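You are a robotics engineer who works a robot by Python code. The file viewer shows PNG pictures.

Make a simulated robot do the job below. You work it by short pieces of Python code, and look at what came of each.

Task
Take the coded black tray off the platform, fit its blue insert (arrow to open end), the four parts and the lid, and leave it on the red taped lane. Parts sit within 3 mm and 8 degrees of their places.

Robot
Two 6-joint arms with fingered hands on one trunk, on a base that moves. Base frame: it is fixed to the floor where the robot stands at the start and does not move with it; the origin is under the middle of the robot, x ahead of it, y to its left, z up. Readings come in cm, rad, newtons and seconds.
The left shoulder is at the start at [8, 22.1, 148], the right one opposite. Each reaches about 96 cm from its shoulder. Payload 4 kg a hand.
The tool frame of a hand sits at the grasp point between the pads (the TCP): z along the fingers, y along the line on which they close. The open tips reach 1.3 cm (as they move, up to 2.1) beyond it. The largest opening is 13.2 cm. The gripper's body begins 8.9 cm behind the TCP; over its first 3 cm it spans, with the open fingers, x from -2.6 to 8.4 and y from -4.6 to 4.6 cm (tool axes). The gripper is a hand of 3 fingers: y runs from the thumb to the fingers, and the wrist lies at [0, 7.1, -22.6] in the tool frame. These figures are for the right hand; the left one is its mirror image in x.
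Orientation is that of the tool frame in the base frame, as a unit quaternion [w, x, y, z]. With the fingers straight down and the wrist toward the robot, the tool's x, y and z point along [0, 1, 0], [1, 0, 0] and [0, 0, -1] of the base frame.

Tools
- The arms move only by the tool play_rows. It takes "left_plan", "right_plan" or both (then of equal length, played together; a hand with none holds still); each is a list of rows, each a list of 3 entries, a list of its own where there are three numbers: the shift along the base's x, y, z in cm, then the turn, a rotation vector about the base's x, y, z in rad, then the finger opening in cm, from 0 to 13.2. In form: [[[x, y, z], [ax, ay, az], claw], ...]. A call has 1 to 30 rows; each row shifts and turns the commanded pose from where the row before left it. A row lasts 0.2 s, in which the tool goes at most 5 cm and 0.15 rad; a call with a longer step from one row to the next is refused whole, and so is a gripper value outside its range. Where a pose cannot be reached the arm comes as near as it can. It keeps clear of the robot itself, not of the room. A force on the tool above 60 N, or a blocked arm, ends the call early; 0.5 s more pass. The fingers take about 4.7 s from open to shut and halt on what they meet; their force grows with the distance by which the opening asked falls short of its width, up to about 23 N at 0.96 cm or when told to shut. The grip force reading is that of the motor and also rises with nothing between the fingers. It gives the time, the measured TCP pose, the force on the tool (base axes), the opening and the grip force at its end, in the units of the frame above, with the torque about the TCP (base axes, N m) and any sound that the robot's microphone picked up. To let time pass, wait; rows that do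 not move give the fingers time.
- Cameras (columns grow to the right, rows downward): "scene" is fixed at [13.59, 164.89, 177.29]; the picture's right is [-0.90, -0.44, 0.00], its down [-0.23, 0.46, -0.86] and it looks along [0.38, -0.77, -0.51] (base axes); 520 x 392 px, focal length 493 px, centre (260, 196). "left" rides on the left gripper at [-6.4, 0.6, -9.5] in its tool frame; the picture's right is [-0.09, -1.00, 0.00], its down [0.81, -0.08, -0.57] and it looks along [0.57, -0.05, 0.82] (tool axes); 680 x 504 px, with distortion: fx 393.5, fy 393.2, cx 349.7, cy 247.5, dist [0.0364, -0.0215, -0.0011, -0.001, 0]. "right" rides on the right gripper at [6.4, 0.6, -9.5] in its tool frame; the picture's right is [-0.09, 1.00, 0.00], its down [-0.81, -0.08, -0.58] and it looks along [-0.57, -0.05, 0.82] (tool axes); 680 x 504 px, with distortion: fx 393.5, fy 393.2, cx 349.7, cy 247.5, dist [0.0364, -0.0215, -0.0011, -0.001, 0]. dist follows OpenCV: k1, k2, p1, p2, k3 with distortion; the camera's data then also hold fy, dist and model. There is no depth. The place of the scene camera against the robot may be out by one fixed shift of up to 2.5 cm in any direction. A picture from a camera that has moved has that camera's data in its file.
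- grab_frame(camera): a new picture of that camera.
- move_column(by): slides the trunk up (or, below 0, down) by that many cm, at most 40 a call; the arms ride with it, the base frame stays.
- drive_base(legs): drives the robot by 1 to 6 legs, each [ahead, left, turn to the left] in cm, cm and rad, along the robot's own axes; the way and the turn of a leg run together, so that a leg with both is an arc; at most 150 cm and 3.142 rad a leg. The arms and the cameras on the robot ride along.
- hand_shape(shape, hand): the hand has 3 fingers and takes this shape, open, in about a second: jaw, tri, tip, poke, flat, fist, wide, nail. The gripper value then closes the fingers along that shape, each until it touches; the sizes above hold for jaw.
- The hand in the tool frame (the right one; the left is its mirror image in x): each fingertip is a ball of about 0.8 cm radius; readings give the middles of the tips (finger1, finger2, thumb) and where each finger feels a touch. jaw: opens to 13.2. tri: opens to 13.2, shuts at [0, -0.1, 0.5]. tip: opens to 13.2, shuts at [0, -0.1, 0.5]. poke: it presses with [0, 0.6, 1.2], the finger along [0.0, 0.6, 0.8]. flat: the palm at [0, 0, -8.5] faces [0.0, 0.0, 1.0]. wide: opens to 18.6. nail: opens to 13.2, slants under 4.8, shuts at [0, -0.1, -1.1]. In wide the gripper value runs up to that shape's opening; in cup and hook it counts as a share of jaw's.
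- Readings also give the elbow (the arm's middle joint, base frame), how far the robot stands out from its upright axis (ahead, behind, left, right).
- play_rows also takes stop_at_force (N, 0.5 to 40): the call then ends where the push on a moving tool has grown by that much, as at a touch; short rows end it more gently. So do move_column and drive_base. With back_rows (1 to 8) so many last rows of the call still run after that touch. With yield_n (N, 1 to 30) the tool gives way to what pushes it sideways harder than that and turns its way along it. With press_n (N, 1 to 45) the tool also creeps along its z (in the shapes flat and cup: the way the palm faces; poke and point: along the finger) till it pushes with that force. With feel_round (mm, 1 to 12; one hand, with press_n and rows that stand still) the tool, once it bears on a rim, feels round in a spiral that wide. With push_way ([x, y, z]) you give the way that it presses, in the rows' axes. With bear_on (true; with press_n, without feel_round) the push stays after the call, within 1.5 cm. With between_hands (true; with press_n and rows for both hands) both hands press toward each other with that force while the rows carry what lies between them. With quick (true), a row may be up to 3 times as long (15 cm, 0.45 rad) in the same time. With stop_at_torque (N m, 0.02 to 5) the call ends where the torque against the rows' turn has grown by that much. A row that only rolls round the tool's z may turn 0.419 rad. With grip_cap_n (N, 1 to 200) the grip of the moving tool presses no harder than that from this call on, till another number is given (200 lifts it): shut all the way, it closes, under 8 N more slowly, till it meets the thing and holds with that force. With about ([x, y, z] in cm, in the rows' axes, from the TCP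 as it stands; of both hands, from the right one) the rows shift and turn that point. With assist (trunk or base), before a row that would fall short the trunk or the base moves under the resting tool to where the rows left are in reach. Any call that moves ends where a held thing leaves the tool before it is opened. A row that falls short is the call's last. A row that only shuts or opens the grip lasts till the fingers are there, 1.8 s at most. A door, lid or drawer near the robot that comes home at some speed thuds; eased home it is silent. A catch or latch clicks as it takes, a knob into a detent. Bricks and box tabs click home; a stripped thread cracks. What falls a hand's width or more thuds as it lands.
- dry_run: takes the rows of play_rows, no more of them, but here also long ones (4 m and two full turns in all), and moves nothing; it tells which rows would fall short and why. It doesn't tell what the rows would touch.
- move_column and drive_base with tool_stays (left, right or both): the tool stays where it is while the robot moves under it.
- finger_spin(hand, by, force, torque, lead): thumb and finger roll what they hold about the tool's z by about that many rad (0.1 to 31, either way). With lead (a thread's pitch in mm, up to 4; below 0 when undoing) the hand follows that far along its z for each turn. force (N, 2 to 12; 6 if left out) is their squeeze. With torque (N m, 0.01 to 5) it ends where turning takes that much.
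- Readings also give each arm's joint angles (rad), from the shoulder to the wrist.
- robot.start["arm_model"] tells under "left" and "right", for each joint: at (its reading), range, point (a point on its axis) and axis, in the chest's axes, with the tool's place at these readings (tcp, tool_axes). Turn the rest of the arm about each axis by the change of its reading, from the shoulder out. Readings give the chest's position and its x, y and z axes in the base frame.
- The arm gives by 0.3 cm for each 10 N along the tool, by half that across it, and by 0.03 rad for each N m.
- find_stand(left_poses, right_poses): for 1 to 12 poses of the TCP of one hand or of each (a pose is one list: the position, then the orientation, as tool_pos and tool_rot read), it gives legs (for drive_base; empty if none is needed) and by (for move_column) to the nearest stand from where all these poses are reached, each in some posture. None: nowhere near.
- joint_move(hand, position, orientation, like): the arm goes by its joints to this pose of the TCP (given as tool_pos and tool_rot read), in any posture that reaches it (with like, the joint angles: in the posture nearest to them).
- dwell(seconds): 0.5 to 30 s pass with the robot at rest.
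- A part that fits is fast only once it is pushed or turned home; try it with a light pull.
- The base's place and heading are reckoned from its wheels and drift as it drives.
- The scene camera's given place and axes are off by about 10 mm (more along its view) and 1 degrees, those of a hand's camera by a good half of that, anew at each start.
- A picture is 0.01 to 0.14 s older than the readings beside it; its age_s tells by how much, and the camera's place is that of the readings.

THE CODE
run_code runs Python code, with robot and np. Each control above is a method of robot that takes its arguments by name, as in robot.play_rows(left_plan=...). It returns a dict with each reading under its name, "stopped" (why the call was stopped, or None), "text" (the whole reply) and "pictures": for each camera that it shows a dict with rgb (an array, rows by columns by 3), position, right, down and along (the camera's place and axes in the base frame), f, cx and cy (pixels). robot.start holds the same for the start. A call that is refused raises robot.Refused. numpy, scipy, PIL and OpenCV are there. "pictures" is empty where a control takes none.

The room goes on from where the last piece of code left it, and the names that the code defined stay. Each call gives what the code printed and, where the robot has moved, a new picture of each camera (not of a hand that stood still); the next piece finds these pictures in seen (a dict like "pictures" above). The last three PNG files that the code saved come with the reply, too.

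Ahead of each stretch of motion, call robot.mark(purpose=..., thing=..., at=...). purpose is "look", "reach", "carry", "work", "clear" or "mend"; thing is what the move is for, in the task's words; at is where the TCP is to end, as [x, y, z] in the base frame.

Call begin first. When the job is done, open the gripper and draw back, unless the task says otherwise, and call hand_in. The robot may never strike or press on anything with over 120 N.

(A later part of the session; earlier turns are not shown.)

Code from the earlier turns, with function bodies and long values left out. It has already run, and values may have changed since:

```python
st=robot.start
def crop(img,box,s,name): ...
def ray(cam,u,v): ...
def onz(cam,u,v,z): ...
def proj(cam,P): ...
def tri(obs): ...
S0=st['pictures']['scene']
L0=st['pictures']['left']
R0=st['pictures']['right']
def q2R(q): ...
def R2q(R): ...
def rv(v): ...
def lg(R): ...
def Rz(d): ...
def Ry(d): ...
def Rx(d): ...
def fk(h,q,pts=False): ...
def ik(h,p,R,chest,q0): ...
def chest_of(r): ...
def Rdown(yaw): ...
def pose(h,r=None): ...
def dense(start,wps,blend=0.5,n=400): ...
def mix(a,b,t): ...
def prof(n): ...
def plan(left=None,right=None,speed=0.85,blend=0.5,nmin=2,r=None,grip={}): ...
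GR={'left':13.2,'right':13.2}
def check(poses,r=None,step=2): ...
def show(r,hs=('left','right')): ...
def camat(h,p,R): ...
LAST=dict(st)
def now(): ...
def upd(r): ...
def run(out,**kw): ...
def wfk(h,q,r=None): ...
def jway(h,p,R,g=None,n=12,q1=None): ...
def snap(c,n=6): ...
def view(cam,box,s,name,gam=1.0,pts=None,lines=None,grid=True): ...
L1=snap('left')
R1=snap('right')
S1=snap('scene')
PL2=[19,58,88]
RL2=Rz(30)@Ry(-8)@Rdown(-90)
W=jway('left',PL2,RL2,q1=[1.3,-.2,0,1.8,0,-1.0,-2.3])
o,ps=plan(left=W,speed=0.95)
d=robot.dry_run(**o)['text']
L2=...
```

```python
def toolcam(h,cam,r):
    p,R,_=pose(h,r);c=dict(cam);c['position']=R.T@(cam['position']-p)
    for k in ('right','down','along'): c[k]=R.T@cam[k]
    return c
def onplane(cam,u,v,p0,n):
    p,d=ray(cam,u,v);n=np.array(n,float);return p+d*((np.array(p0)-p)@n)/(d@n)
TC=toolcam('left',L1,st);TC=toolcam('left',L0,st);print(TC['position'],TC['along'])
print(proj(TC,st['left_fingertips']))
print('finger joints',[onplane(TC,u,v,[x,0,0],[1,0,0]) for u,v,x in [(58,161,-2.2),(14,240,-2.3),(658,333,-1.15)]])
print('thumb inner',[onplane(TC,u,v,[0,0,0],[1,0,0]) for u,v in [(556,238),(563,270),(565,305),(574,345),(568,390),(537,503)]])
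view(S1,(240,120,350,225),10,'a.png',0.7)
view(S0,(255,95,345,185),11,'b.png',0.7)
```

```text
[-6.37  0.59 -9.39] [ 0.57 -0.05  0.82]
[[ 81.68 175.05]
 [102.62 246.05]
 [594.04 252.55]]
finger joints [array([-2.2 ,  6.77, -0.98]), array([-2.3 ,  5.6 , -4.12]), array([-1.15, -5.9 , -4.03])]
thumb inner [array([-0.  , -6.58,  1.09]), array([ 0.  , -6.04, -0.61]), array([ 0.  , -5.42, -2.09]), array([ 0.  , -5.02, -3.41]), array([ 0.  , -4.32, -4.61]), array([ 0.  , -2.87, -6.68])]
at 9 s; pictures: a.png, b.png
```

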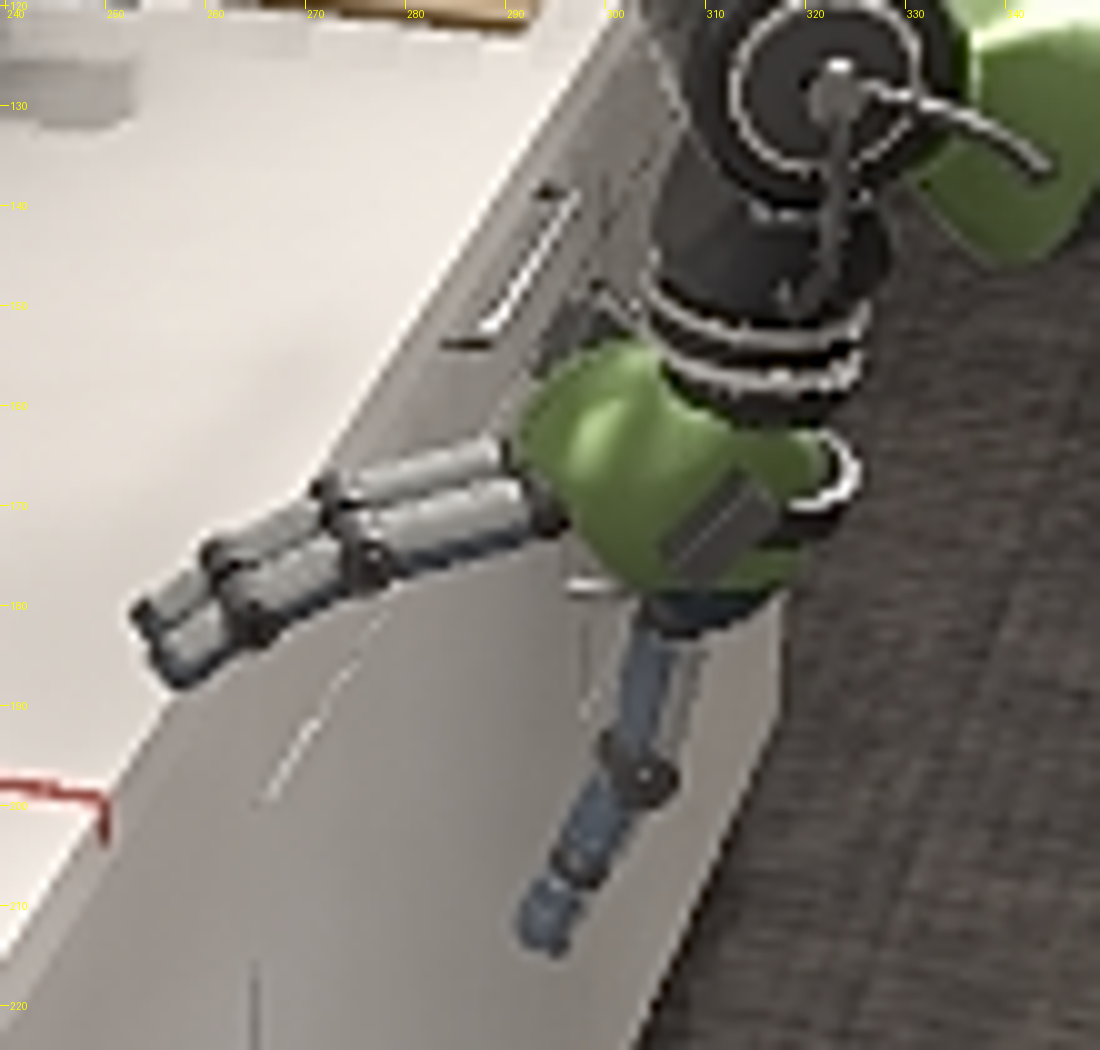

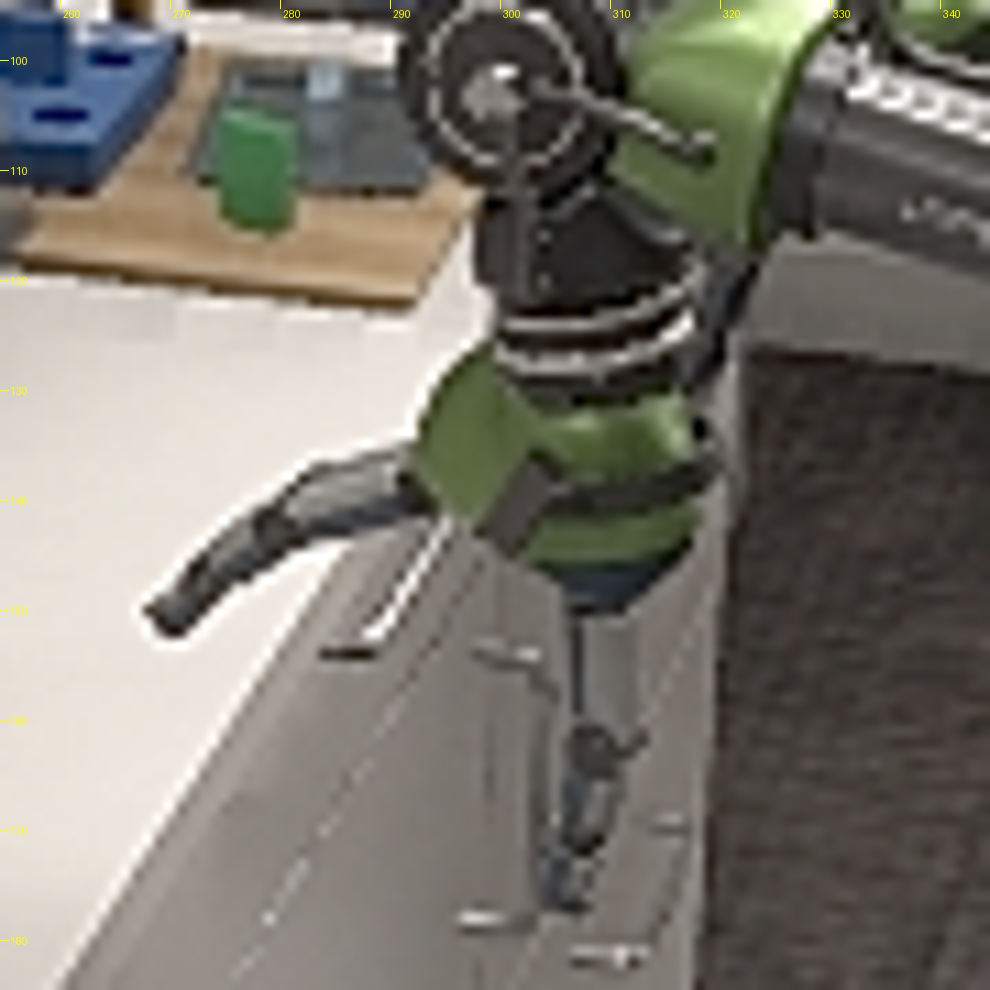

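```python
def hd(v): return float(np.degrees(np.arctan2(v[1],v[0])))
def quad(cam,px,z):
    c=np.array([onz(cam,u,v,z) for u,v in px]);n=len(c)
    print(' ctr',c.mean(0),'sides',[(round(float(np.linalg.norm(c[(i+1)%n]-c[i])),2),round(hd(c[(i+1)%n]-c[i]),1)) for i in range(n)]);return c
quad(R1,[(285,140.5),(299,140.5),(300,160),(286.5,160)],97.5)
quad(R1,[(333,206),(343,201),(354,207),(342,212)],97.7)
quad(R1,[(112.5,139.5),(222,85.5),(287,152),(191,188.5)],94)
quad(R1,[(206,202),(311.5,175.5),(337,210),(245,232.3)],95.2)
print('base front',tri([(S0,424,298),(R0,97,102)]))
def chest_at(x,y,th,z): return np.array([x,y,0])+Rz(th)@np.array([0.4,0.1,z]),Rz(th)
def seed(h,p,yaw,ch):
    sh=ch[0]+ch[1]@np.array([7.4,22 if h=='left' else -22,0]);d=hd(np.array(p)-sh);rel=np.radians((yaw-d+180)%360-180);s=1 if h=='left' else -1
    return [s*np.radians(d-hd(ch[1][:,0])),.4,0,1.1,s*.7*np.sin(rel),-1.4,s*rel]
TP=np.array([96,-3]);TH=-72
jobs=[('left',[*TP,98.5],TH-90),('left',[*TP,110],TH-90),('left',[101,-39.4,95.5],180),('left',[101,-39.4,106],180),('left',[88,53,98.5],-81),('left',[88,53,104],-81),
('right',[112.7,-34.7,97.5],-81),('right',[112.7,-34.7,108],-81),('right',[*TP,95.5],TH),('right',[*TP,108],TH),('right',[99.7,-29.3,97],-105),('right',[99.7,-29.3,107],-105),('right',[118.4,-45.8,97],-95),('right',[111,-26.3,97],-100)]
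for bx,by,z in [(48,-24,152),(50,-26,152),(50,-26,156),(52,-28,154),(50,-22,154)]:
    ch=chest_at(bx,by,9,z);o_=[]
    for h,p,yaw in jobs:
        q,e,m=ik(h,p,Rdown(yaw),ch,seed(h,p,yaw,ch));o_.append('%.2f/%.1f'%(m,q[3]) if e<.1 else 'X%.1f'%e)
    print(bx,by,z,o_)
for z in (148,144,140,136):
    ch=chest_at(0,0,0,z);print(z,[ik('left',p,Rdown(-84),ch,seed('left',p,-84,ch)) for p in ([35.7,65.2,70.8],[35.7,65.2,100])])
```

```text
ctr [ 99.75 -29.27  97.5 ] sides [(1.32, 75.3), (2.96, -13.8), (1.36, -105.3), (2.94, 165.4)]
 ctr [111.41 -26.26  97.7 ] sides [(1.6, 119.1), (2.11, 31.1), (1.83, -65.6), (1.96, -155.4)]
 ctr [100.75 -39.2   94.  ] sides [(14.02, 106.1), (10.61, 15.4), (13.9, -74.7), (10.39, -164.0)]
 ctr [112.82 -35.54  95.2 ] sides [(14.25, 97.5), (8.9, 9.2), (14.39, -81.2), (9.24, -171.7)]
base front (array([ 18.36, -20.02,  24.71]), [3.4637918557258467, 3.463791855725839])
48 -24 152 ['0.30/1.9', '0.20/2.1', '0.74/1.0', '0.59/1.3', '0.80/1.0', '0.71/1.1', '0.29/1.2', '0.08/1.4', '0.63/1.3', '0.36/1.6', '0.53/1.8', '0.30/2.0', '0.41/0.9', '0.58/1.3']
50 -26 152 ['0.25/1.9', '0.16/2.2', '0.71/1.2', '0.57/1.4', '0.76/0.9', '0.68/1.1', '0.29/1.3', '0.08/1.5', '0.66/1.3', '0.38/1.6', '0.56/1.8', '0.32/2.0', '0.39/1.1', '0.59/1.4']
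50 -26 156 ['0.28/1.8', '0.19/2.1', '0.78/1.0', '0.61/1.4', '0.71/0.7', '0.74/1.0', '0.38/1.2', '0.16/1.5', '0.76/1.1', '0.47/1.5', '0.66/1.7', '0.42/2.0', '0.49/0.9', '0.68/1.3']
52 -28 154 ['0.20/1.9', '0.13/2.2', '0.71/1.3', '0.57/1.5', '0.77/0.8', '0.67/1.0', '0.34/1.3', '0.12/1.6', '0.74/1.2', '0.45/1.5', '0.64/1.8', '0.39/2.0', '0.42/1.1', '0.65/1.4']
50 -22 154 ['0.38/1.9', '0.27/2.1', '0.83/1.0', '0.66/1.3', '0.79/1.1', '0.70/1.2', '0.28/1.2', '0.07/1.5', '0.64/1.3', '0.36/1.6', '0.55/1.8', '0.31/2.0', '0.40/1.0', '0.58/1.4']
148 [(array([ 0.9 ,  0.47,  0.  ,  0.48, -0.91, -0.61, -1.69]), 0.0002462048208615558, 0.441847939835373), (array([ 0.9 ,  0.25,  0.  ,  1.72, -0.47, -1.45, -2.44]), 3.891802844472395e-14, 0.5607974838871157)]
144 [(array([ 0.9 ,  0.33,  0.  ,  0.85, -0.7 , -0.77, -1.96]), 2.225167559667686e-12, 0.8156284204744567), (array([ 0.9 ,  0.29,  0.  ,  1.79, -0.47, -1.54, -2.49]), 2.0800827610833675e-13, 0.46405181740652823)]
140 [(array([ 0.9 ,  0.27,  0.  ,  1.07, -0.61, -0.9 , -2.09]), 1.7089672742085564e-10, 0.9150273321040538), (array([ 0.9 ,  0.33,  0.  ,  1.85, -0.47, -1.64, -2.53]), 6.710890921641035e-11, 0.3688397037554485)]
136 [(array([ 0.9 ,  0.23,  0.  ,  1.24, -0.56, -1.01, -2.18]), 2.929642751054232e-14, 0.8236504958065591), (array([ 0.9 ,  0.39,  0.  ,  1.9 , -0.48, -1.73, -2.58]), 0.00027845960845374913, 0.27572157578160317)]
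at 9 s; pictures: none, as the robot has not moved
```

```python
print('base front',[onz(R0,u,v,z) for u,v,z in [(140,60,25),(160,50,5),(140,60,15)]])
robot.mark(purpose='reach',thing='coded black tray',at=[35.7,65.2,70.9])
r=upd(robot.move_column(by=-4))
o,ps=plan(left=[([33,64.2,82],Rdown(-82)),([35.7,65.2,77],Rdown(-83.9))]);check(ps)
r=run(o)
L3=snap('left')
def rect(c,th,l,w,z,x0=None):
    x0=-l/2 if x0 is None else x0
    return np.array([np.array([c[0],c[1],z])+Rz(th)@np.array([a,b,0]) for a,b in [(x0,-w/2),(x0+l,-w/2),(x0+l,w/2),(x0,w/2),(x0,-w/2)]])
view(L3,(0,0,680,504),1.9,'a.png',0.5,lines=[rect((35.1,65.15),6.1,15.1,11.05,71.5)])
```

```text
base front [array([ 26.68, -15.26,  25.  ]), array([ 22.21, -16.19,   5.  ]), array([ 21.7 , -16.56,  15.  ])]
left 8 rows; margins 0.69 0.76 0.82 0.81 0.87 0.87 q [ 0.9   0.25  0.    1.17 -0.58 -0.96 -2.13]
t 12.3 stopped None base [0.13, -0.09, 0.001] chest [0.54, 0.2, 143.96]
  left [35.57, 64.96, 77.09] yaw -84.4 z [0.0, -0.006, -1.0] F [0.1, 0.6, -0.3] M [0.04, 0.0, 0.03] open 13.2 gf 0.1
   left joints allow a turn about the tool's z of [0.524, -1.745]
at 12 s; pictures: scene, right, left, a.png
```

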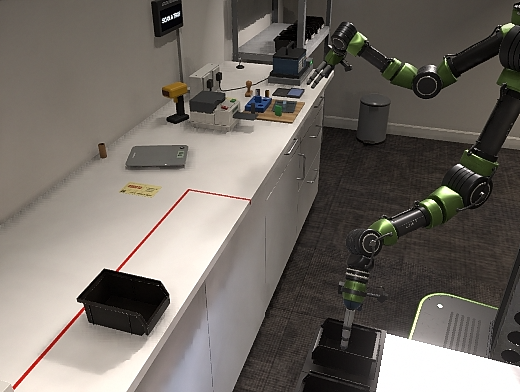

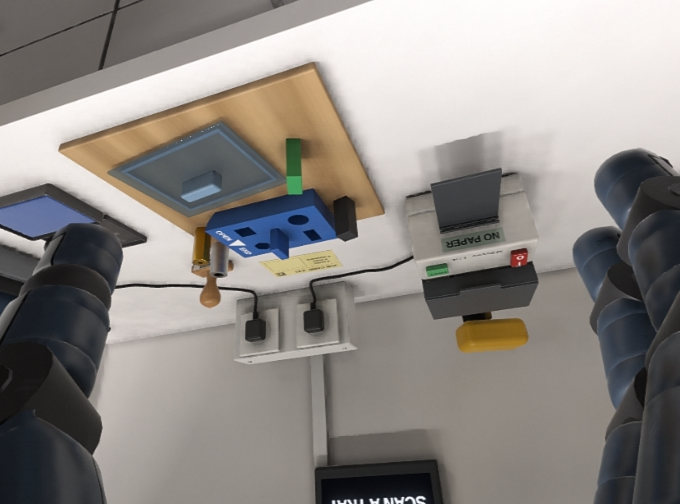

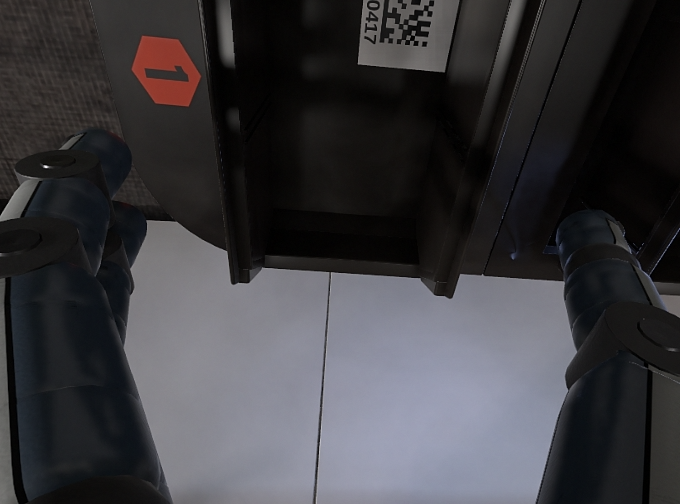

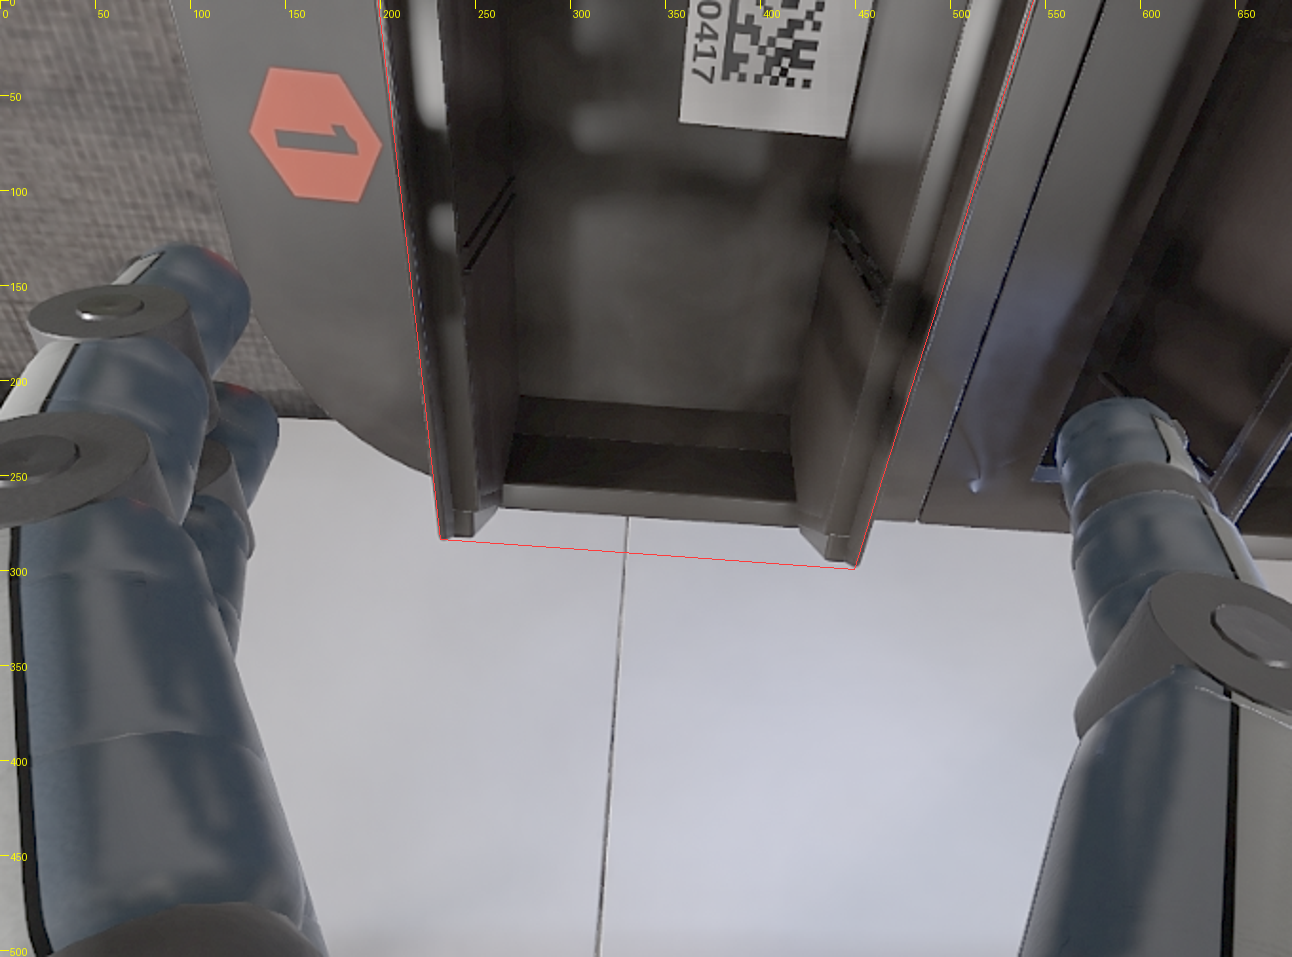

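```python
def sq(h,g,n=1,**kw):
    r=upd(robot.play_rows(**{h+'_plan':[[[0,0,0],[0,0,0],g]]*n},**kw));GR[h]=g;show(r,[h]);print('  tips',r[h+'_fingertips']);return r
R3=snap('right')
o,ps=plan(left=[([35.6,65.0,71.3],Rdown(-83.9))],speed=0.35)
r=run(o,stop_at_force=6)
L4=snap('left')
if not r['stopped']:
    r=sq('left',9.8,2,grip_cap_n=16)
    L5=snap('left');view(L5,(0,0,680,504),1.9,'a.png',0.5)
```

```text
t 15.1 stopped None base [0.13, -0.09, 0.001] chest [0.56, 0.22, 143.96]
  left [35.73, 65.13, 71.21] yaw -83.7 z [-0.006, -0.002, -1.0] F [0.4, -0.2, -0.2] M [0.0, 0.01, 0.0] open 13.2 gf 0.0
   left joints allow a turn about the tool's z of [0.524, -0.873]
t 16.3 stopped None base [0.13, -0.09, 0.001] chest [0.56, 0.22, 143.96]
  left [35.73, 65.1, 71.19] yaw -83.7 z [-0.004, -0.002, -1.0] F [-0.2, -0.3, 0.8] M [0.0, -0.02, 0.02] open 11.11 gf 16.1
   left_mean force [-0.12, 0.19, 0.04]
   left_touch [[-1.2, 5.73, 0.0], [1.09, 5.72, -0.11], [-0.04, -5.49, -0.52]]
   right_mean force [0.16, -0.12, 0.26]
   left joints allow a turn about the tool's z of [0.524, -0.873]
  tips [[-1.19, 6.2, 0.61], [1.21, 6.2, 0.6], [-0.01, -6.05, 0.4]]
at 16 s; pictures: scene, left, a.png
```

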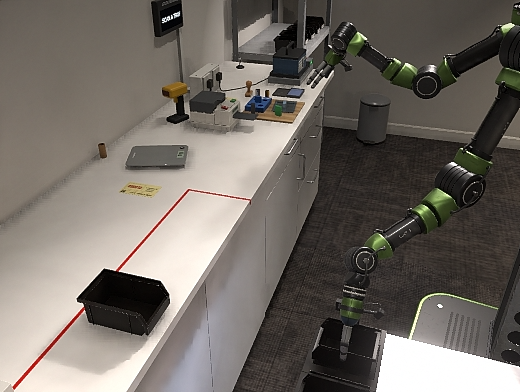

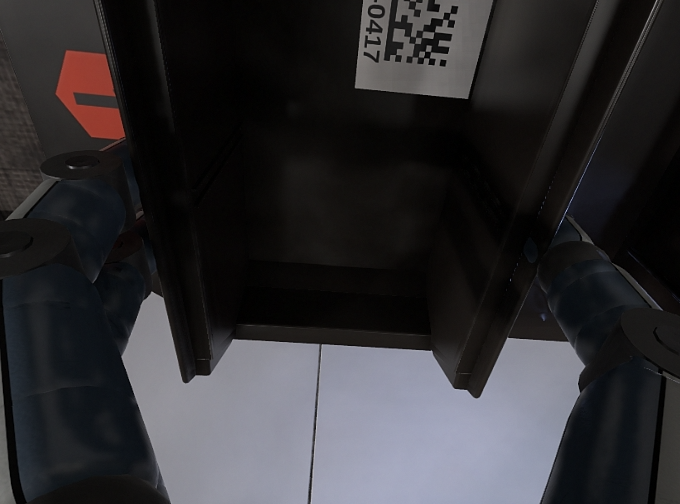

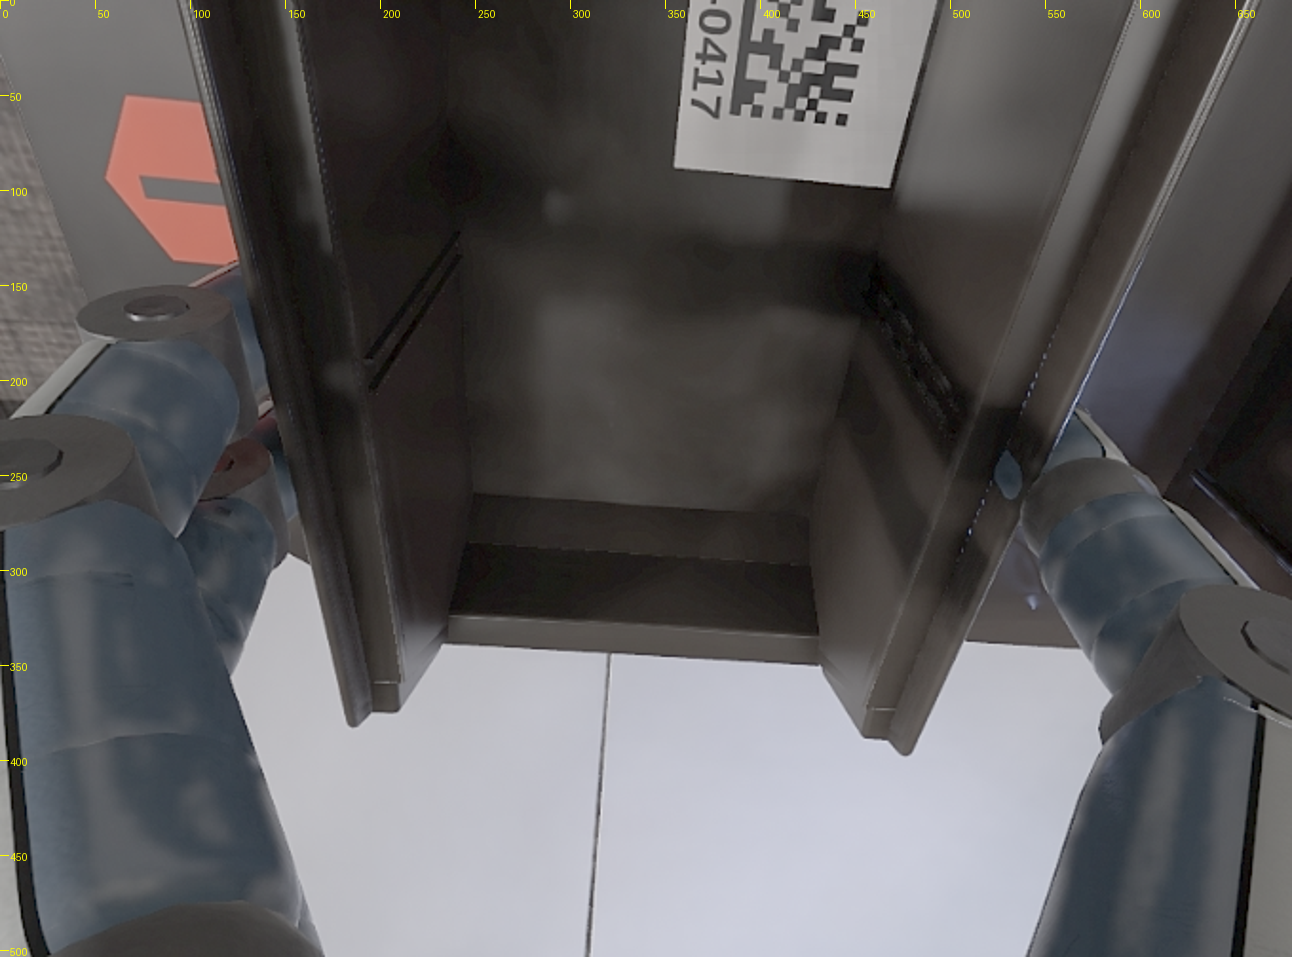

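```python
robot.mark(purpose='carry',thing='coded black tray',at=[96,-3,98.5])
o,ps=plan(left=[([35.7,65.1,80],Rdown(-83.9))],speed=0.45)
r=run(o)
L6=snap('left')
```

```text
t 18.3 stopped None base [0.13, -0.09, 0.001] chest [0.56, 0.23, 143.96]
  left [35.65, 65.27, 79.96] yaw -83.7 z [0.006, 0.002, -1.0] F [0.3, 0.5, -1.8] M [0.04, 0.0, 0.02] open 11.11 gf 16.4
   left_touch [[-1.24, 5.68, -0.04], [1.03, 5.71, -0.02], [-0.01, -5.55, -0.39]]
   left joints allow a turn about the tool's z of [0.524, -5.411]
at 18 s; pictures: scene, left
```

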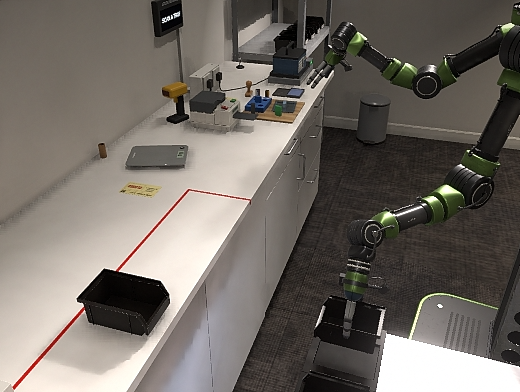

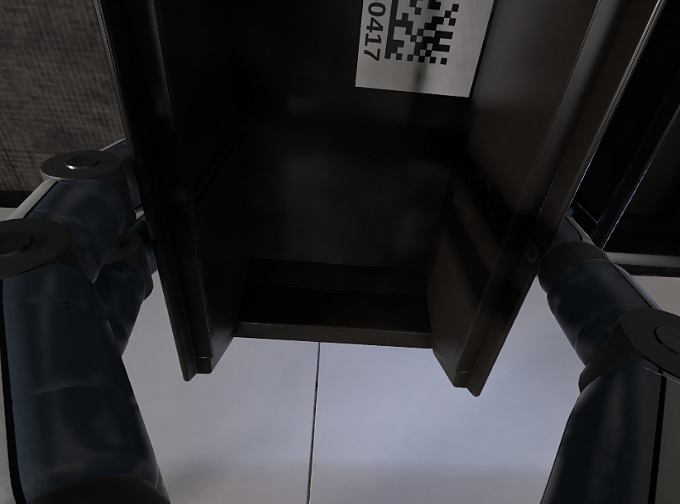

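```python
B=(49,-23,9,156)
cf=chest_at(*B);c0=chest_at(0.13,-0.09,0.06,144)
def back(p,R): return c0[0]+c0[1]@cf[1].T@(np.array(p)-cf[0]),c0[1]@cf[1].T@R
pL,RL=back([96,-3,105],Rdown(-162));pR,RR=back([116,-35,112],Rdown(-92))
print(pL,pR)
W=jway('right',pR,RR,q1=[0,.5,0,1.4,.7,-1.8,1.8]);print(np.array([w[0] for w in W]))
o,ps=plan(left=[([47,42,89],Rdown(-122)),(pL,RL)],right=W,speed=0.9);check(ps)
print(robot.dry_run(**o)['text'])
```

```text
[49.67 12.36 93.  ] [ 64.45 -22.36 100.  ]
jway [ 0.13  0.53  0.    1.41  0.72 -1.82  1.86] 0.0 0.19
[[ 80.9  -21.49 113.24]
 [ 81.89 -21.35 112.82]
 [ 82.43 -21.77 112.37]
 [ 82.48 -22.64 111.7 ]
 [ 81.98 -23.77 110.67]
 [ 80.91 -24.92 109.24]
 [ 79.26 -25.85 107.45]
 [ 77.06 -26.34 105.46]
 [ 74.37 -26.26 103.47]
 [ 71.28 -25.53 101.73]
 [ 67.93 -24.19 100.5 ]
 [ 64.45 -22.36 100.  ]]
left 29 rows; margins 0.80 0.77 0.71 0.66 0.61 0.57 0.54 0.50 0.47 0.44 0.42 0.39 0.37 0.34 0.31 0.30 q [-0.31 -0.02  0.    1.97 -0.3  -1.32 -2.7 ]
right 29 rows; margins 0.33 0.32 0.31 0.30 0.29 0.28 0.27 0.26 0.25 0.24 0.23 0.22 0.21 0.20 0.19 0.19 q [ 0.13  0.53  0.    1.41  0.72 -1.82  1.86]
every row is in reach
left fingertips at the last pose, as now bent (base frame): [[43.4, 12.5, 92.4], [43.8, 10.2, 92.4], [55.7, 13.3, 92.6]]
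right fingertips at the last pose, as now bent (base frame): [[64.2, -29.9, 99.7], [61.8, -29.4, 99.7], [65.9, -15.0, 99.7]]
at 18 s; pictures: scene
```

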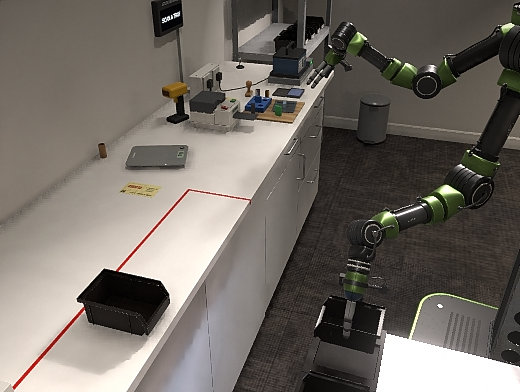

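```python
r=run(o)
r=upd(robot.move_column(by=12));show(r)
if not r['stopped'] and r['left_tool_pos'][2]>103:
    r=upd(robot.drive_base(legs=[[47.0,-26.7,0.156]]));show(r)
```

```text
t 25.3 stopped None base [0.13, -0.09, 0.001] chest [0.44, -0.05, 144.01]
  left [49.76, 12.58, 93.12] yaw -170.8 z [0.004, -0.001, -1.0] F [-0.8, 0.6, -0.9] M [0.0, -0.03, -0.03] open 11.11 gf 15.5
  right [64.28, -22.4, 100.02] yaw -100.8 z [-0.0, -0.004, -1.0] F [0.0, 0.8, 0.4] M [0.0, 0.02, 0.04] open 13.21 gf 0.1
   left_touch [[-1.14, 5.73, -0.07], [1.05, 5.68, -0.05], [-0.01, -5.49, -0.49]]
   left joints allow a turn about the tool's z of [0.175, -1.222]
   right joints allow a turn about the tool's z of [1.222, -0.349]
t 27.4 stopped None base [0.13, -0.09, 0.001] chest [0.44, 0.02, 155.97]
  left [49.83, 12.47, 105.1] yaw -170.8 z [0.003, 0.0, -1.0] F [0.3, 0.4, -1.3] M [-0.01, 0.01, -0.01] open 11.11 gf 16.1
  right [64.29, -22.29, 112.05] yaw -100.8 z [-0.002, -0.004, -1.0] F [-0.3, 1.5, 0.1] M [-0.02, 0.0, -0.02] open 13.21 gf 0.1
   left_touch [[-1.22, 5.69, 0.01], [1.15, 5.68, 0.0], [-0.04, -5.51, -0.57]]
t 31.3 stopped None base [47.94, -23.05, 0.152] chest [48.46, -23.08, 155.97]
  left [95.44, -3.28, 105.1] yaw -162.0 z [0.004, 0.002, -1.0] F [-0.7, 0.1, -0.4] M [0.0, -0.02, 0.02] open 11.11 gf 15.5
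  right [114.91, -35.42, 112.06] yaw -91.8 z [-0.0, -0.004, -1.0] F [0.0, 0.7, 1.2] M [-0.02, -0.02, 0.01] open 13.21 gf 0.1
   left_touch [[-1.24, 5.72, -0.03], [1.12, 5.71, -0.02], [-0.02, -5.46, -0.5]]
at 31 s; pictures: scene, right, left
```

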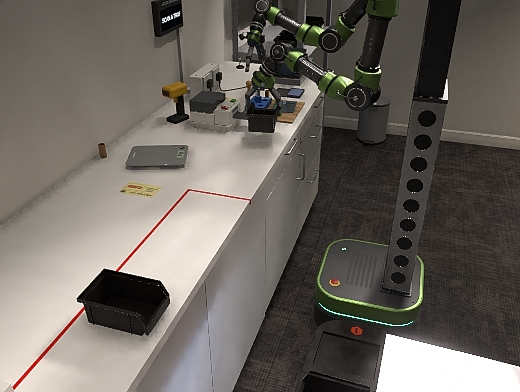

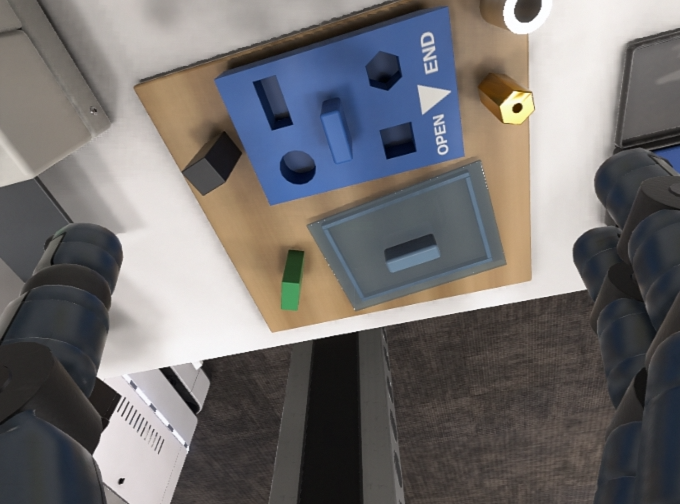

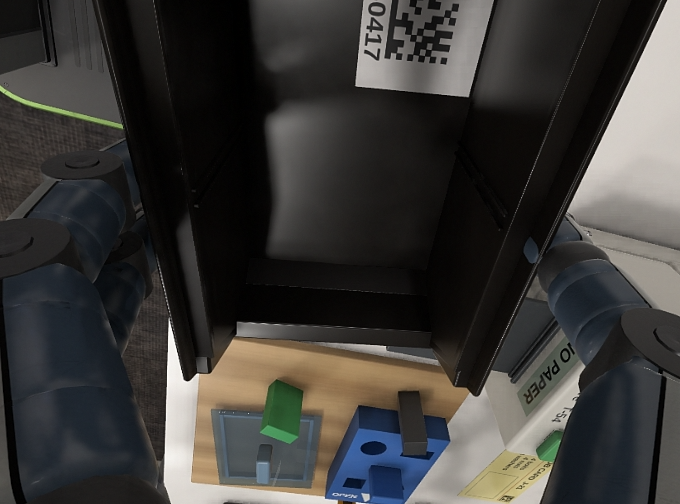

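```python
L7=snap('left');R7=snap('right');S7=snap('scene');r7=dict(LAST)
print('edge',[onz(R7,u,v,91.5) for u,v in [(102,378),(584,290)]])
print('chute',[onz(R7,u,v,97) for u,v in [(37,177),(72,222)]],onz(L7,387,352,97),tri([(L7,387,352),(R1,425,151)]))
print(tri([(L7,387,352),(R3,431,183)]),tri([(R1,492,136),(S1,254,119)]))
print('board',tri([(L7,230,339),(R7,273,332)]),tri([(L7,280,434),(R7,290,296)]))
view(S7,(210,70,310,150),11,'a.png',0.7)
view(R7,(170,0,560,330),3.4,'b.png',0.8)
```

```text
edge [array([85.32, -2.02, 91.5 ]), array([ 92.22, -56.33,  91.5 ])]
chute [array([112.61, -14.25,  97.  ]), array([109.03, -14.69,  97.  ])] [103.44 -15.38  97.  ] (array([103.91, -15.98,  96.75]), [0.3118802552723166, 0.31188025527234536])
(array([103.9 , -16.02,  96.74]), [0.3057574159276642, 0.3057574159276819]) (array([102.12,  -9.75,  97.94]), [0.11293791288099089, 0.11293791288097514])
board (array([ 93.01, -24.25,  92.9 ]), [1.009025811233722, 1.0090258112337216]) (array([ 99.94, -28.44,  96.68]), [0.18107303839691588, 0.18107303839691546])
at 31 s; pictures: a.png, b.png
```

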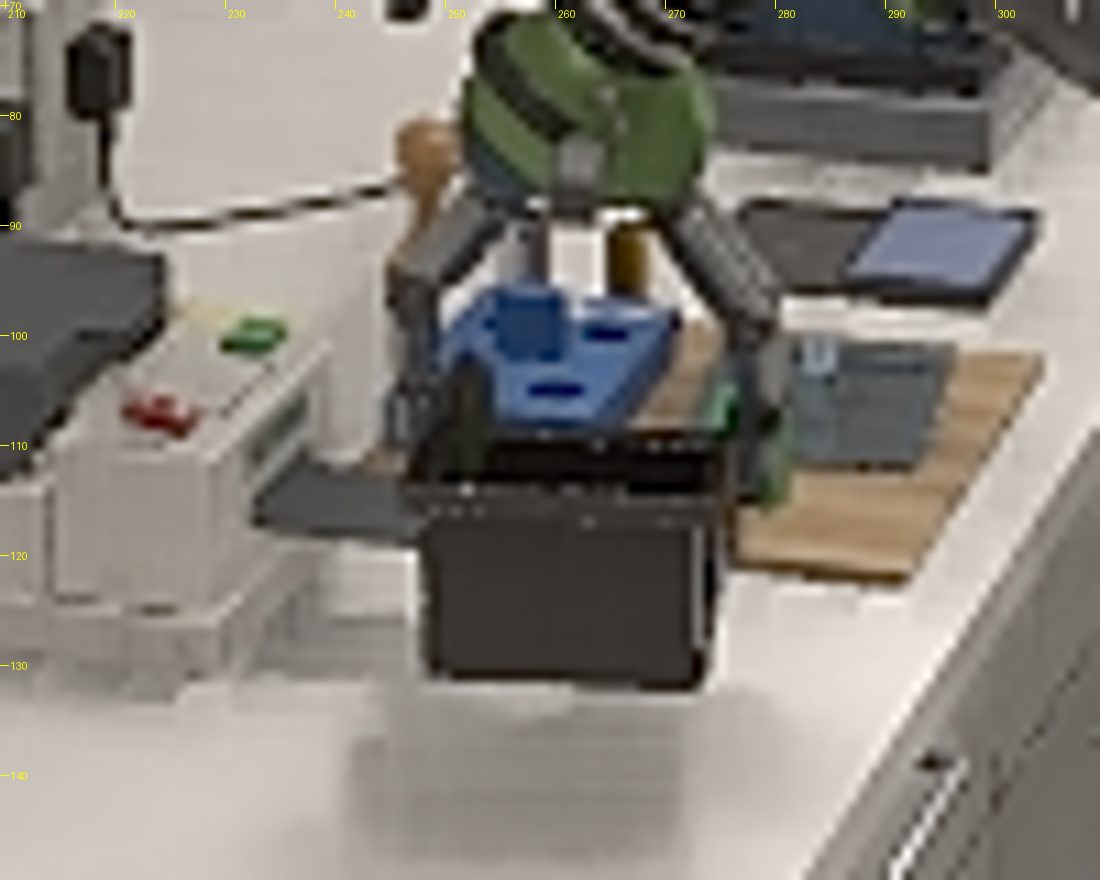

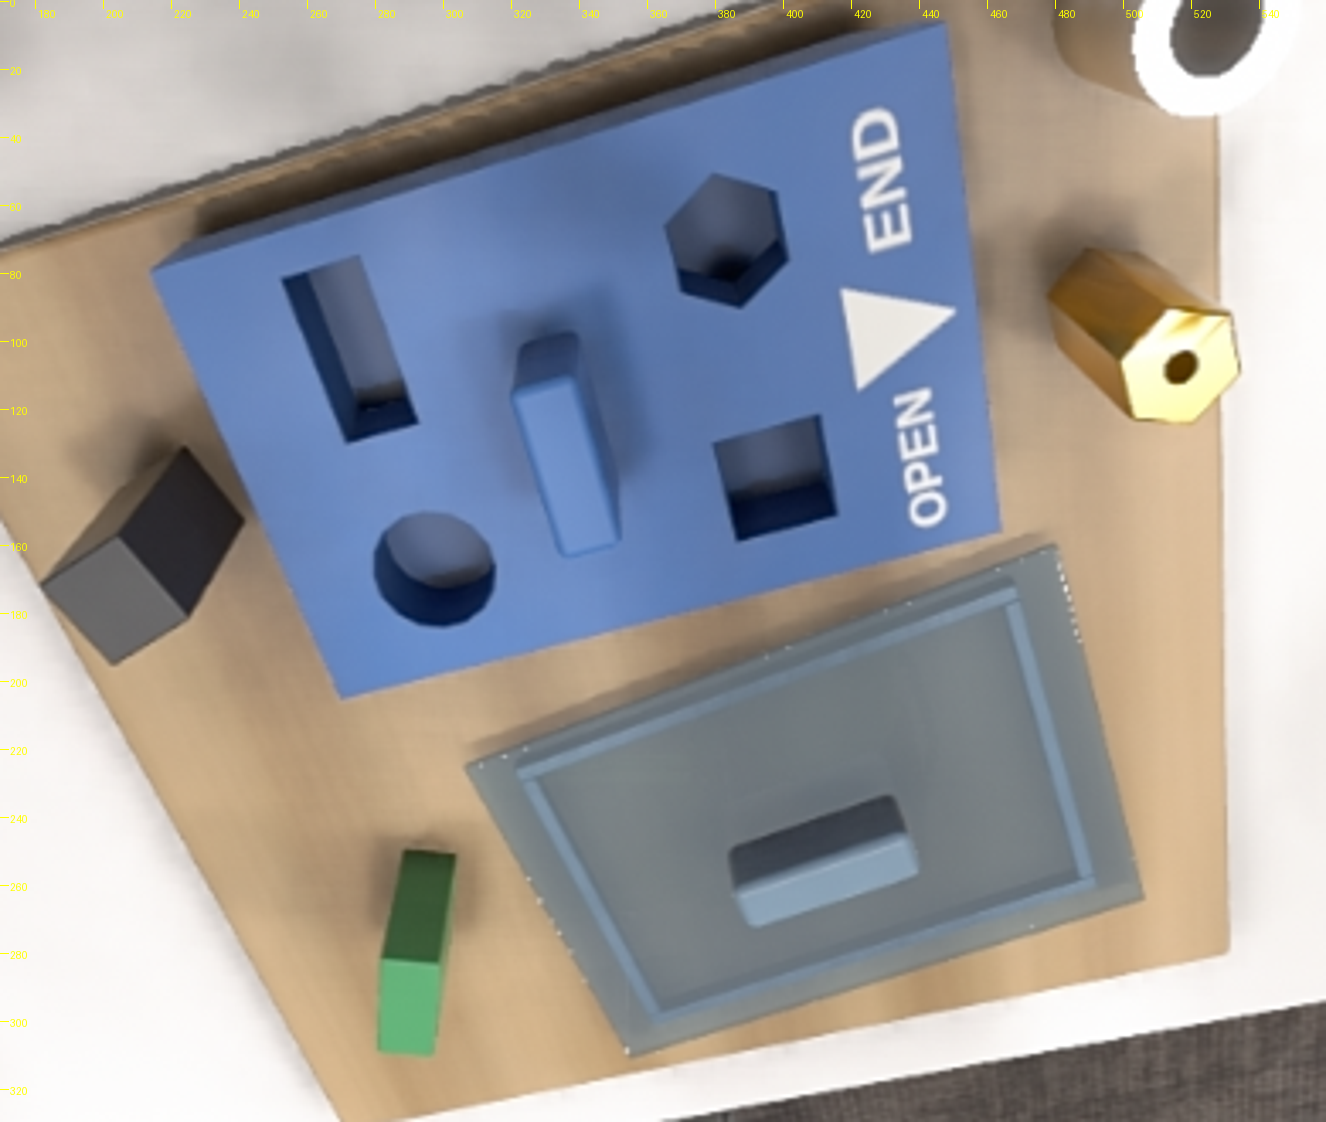

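```python
robot.mark(purpose='carry',thing='coded black tray',at=[94.3,1.5,98.5])
o,ps=plan(left=[([94.3,1.5,102.5],Rdown(-162)),([94.3,1.5,100.3],Rdown(-162))],speed=0.4);check(ps)
r=run(o)
def down(h,d,step=0.25,f=3,**kw):
    n=int(np.ceil(d/step));r=upd(robot.play_rows(**{h+'_plan':[[[0,0,-d/n],[0,0,0],GR[h]]]*n},stop_at_force=f,**kw));show(r,[h]);return r
r=down('left',3.2,0.25,3)
L8=snap('left');r8=dict(LAST)
```

```text
left 7 rows; margins 0.30 0.28 0.21 0.21 0.21 q [-0.17 -0.07  0.    1.89 -0.23 -1.15 -2.79]
t 33.1 stopped None base [47.94, -23.05, 0.152] chest [48.34, -23.07, 156.07]
  left [94.07, 1.63, 100.32] yaw -162.0 z [0.004, 0.002, -1.0] F [-0.5, -0.6, -1.8] M [0.01, 0.01, 0.04] open 11.11 gf 15.8
   left_touch [[-1.22, 5.74, -0.01], [1.13, 5.75, 0.05], [0.01, -5.52, -0.46]]
   left joints allow a turn about the tool's z of [0.175, -1.571]
t 35.8 stopped stopped in row 11 (left hand): the force on the tool changed by as much as was asked; the commanded pose now lies on the row's line, as far along as the tool got base [47.94, -23.05, 0.152] chest [48.39, -23.07, 156.06]
  left [94.25, 1.39, 98.15] yaw -162.0 z [0.004, 0.002, -1.0] F [-0.7, 0.6, -0.2] M [-0.01, -0.02, 0.0] open 11.04 gf 16.0
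   left_touch [[-1.15, 5.73, 0.06], [1.1, 5.67, 0.02], [-0.01, -5.5, -0.46]]
   left joints allow a turn about the tool's z of [0.175, -1.571]
   stopped in row 11 (left hand) the force on the tool changed by as much as was asked; the commanded pose now lies on the row's line, as far along as the tool got
at 36 s; pictures: scene, left
```

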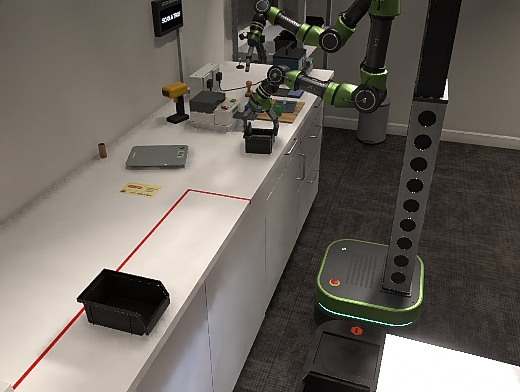

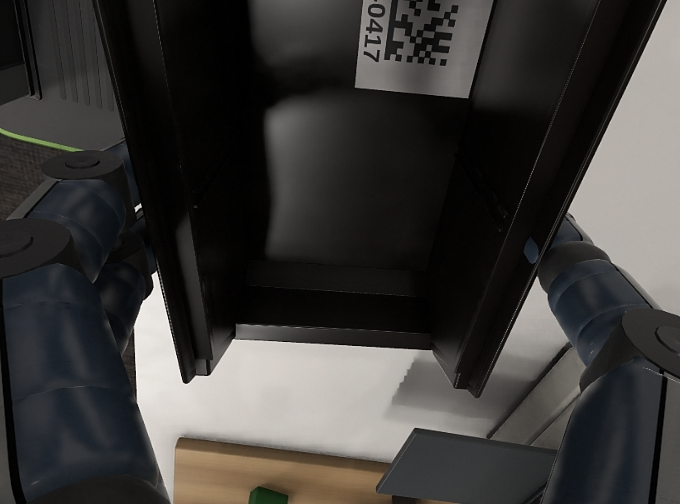

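```python
def show(r,hs=('left','right')):
    print('t',r['time_s'],'stopped',(r['stopped'] or '')[:110])
    for h in hs:
        R=q2R(r[h+'_tool_rot'])
        print(' ',h,r[h+'_tool_pos'],'yaw %.1f'%hd(R[:,1]),'z',np.round(R[:,2],3).tolist(),'F',r[h+'_force'],'M',r[h+'_moment'],'open',r[h+'_opening'],'gf',r[h+'_grasp_force'])
    for k in r:
        if k not in st and k!='pictures' and 'joints allow' not in k and not k.startswith('stopped'): print('  ',k,r[k])
ci=quad(R7,[(214,78.5),(447.5,6),(464,155.7),(270,205)],94.9)
chd=quad(R7,[(319.5,114),(337.5,109),(353,158.5),(335.5,163.5)],98.2)
robot.mark(purpose='clear',thing='coded black tray',at=[80,14,113])
r=sq('left',13.2,1)
L9=snap('left');r9=dict(LAST)
hc=chd.mean(0)
o,ps=plan(left=[([94.25,1.4,106],Rdown(-160)),([80,14,113],Rdown(-130))],right=[([hc[0],hc[1],103],Rdown(-82),5)],speed=0.6);check(ps)
print(robot.dry_run(**o)['text'])
```

```text
ctr [113.22 -35.05  94.9 ] sides [(14.68, -81.9), (9.32, -171.8), (14.74, 98.2), (9.35, 7.8)]
 ctr [113.28 -34.49  98.2 ] sides [(1.09, -82.1), (3.14, -170.4), (1.15, 99.5), (3.17, 8.6)]
t 37.1 stopped 
  left [94.2, 1.38, 98.16] yaw -162.0 z [0.004, 0.002, -1.0] F [-1.0, -0.5, 1.4] M [0.0, -0.02, -0.02] open 13.16 gf 0.0
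   left_mean force [0.17, 0.02, -0.37]
   right_mean force [-0.21, 0.07, -0.04]
  tips [[-1.26, 7.43, 0.63], [1.18, 7.32, 0.46], [-0.04, -7.57, 0.49]]
left 12 rows; margins 0.23 0.23 0.23 0.26 0.28 0.17 0.13 0.13 q [ 0.21 -0.24  0.    2.43 -0.32 -1.56 -2.73]
right 12 rows; margins 0.19 0.19 0.21 0.23 0.24 0.26 0.27 0.27 q [ 0.11  0.48  0.    1.22  0.71 -1.74  1.58]
every row is in reach
left fingertips at the last pose, as now bent (base frame): [[74.2, 9.2, 112.4], [76.1, 7.8, 112.5], [84.7, 19.9, 112.5]]
right fingertips at the last pose, as now bent (base frame): [[115.5, -41.6, 102.5], [113.1, -42.0, 102.5], [112.3, -27.0, 102.6]]
at 37 s; pictures: scene, left
```

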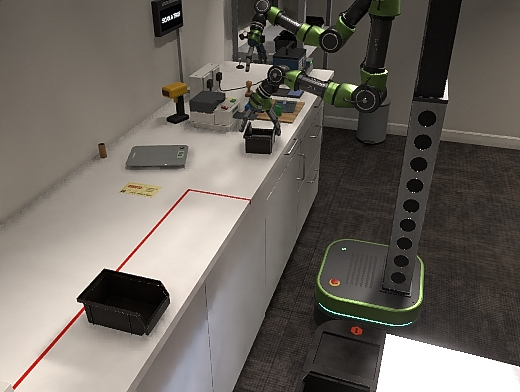

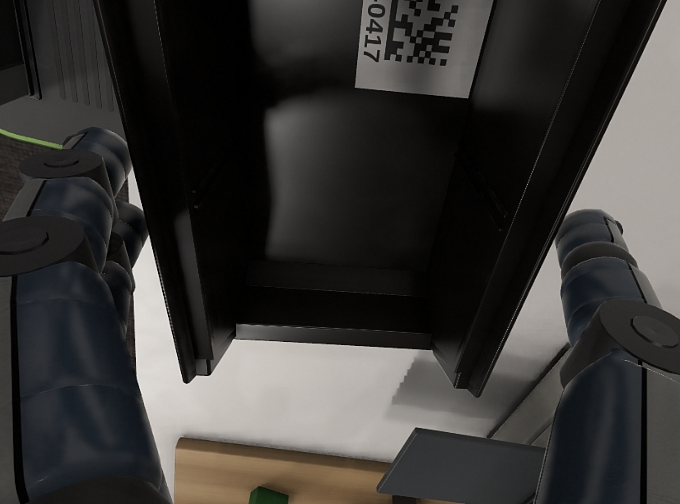

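```python
robot.mark(purpose='reach',thing='blue insert',at=[113.3,-34.5,97])
o,ps=plan(left=[([94.25,1.4,106],Rdown(-160)),([82,17,112],Rdown(-128))],right=[([hc[0],hc[1],104],Rdown(-82),8.5)],speed=0.6);check(ps)
r=run(o)
L10=snap('left');R10=snap('right');r10=dict(LAST)
view(L10,(80,0,520,400),2.8,'a.png',0.5)
view(R10,(0,0,680,504),2,'b.png',0.8)
```

```text
left 12 rows; margins 0.23 0.23 0.22 0.25 0.26 0.25 0.23 0.23 q [ 0.28 -0.17  0.    2.34 -0.3  -1.53 -2.75]
right 12 rows; margins 0.19 0.19 0.20 0.22 0.23 0.24 0.25 0.25 q [ 0.11  0.49  0.    1.25  0.71 -1.76  1.6 ]
t 40.1 stopped 
  left [81.78, 17.29, 111.96] yaw -128.1 z [-0.003, -0.008, -1.0] F [-1.0, 0.7, -0.1] M [0.03, -0.01, -0.01] open 13.16 gf 0.0
  right [113.25, -34.34, 104.08] yaw -82.3 z [-0.002, -0.0, -1.0] F [0.0, -0.6, 0.4] M [0.02, -0.02, 0.03] open 8.57 gf 0.2
at 40 s; pictures: scene, right, left, a.png, b.png
```

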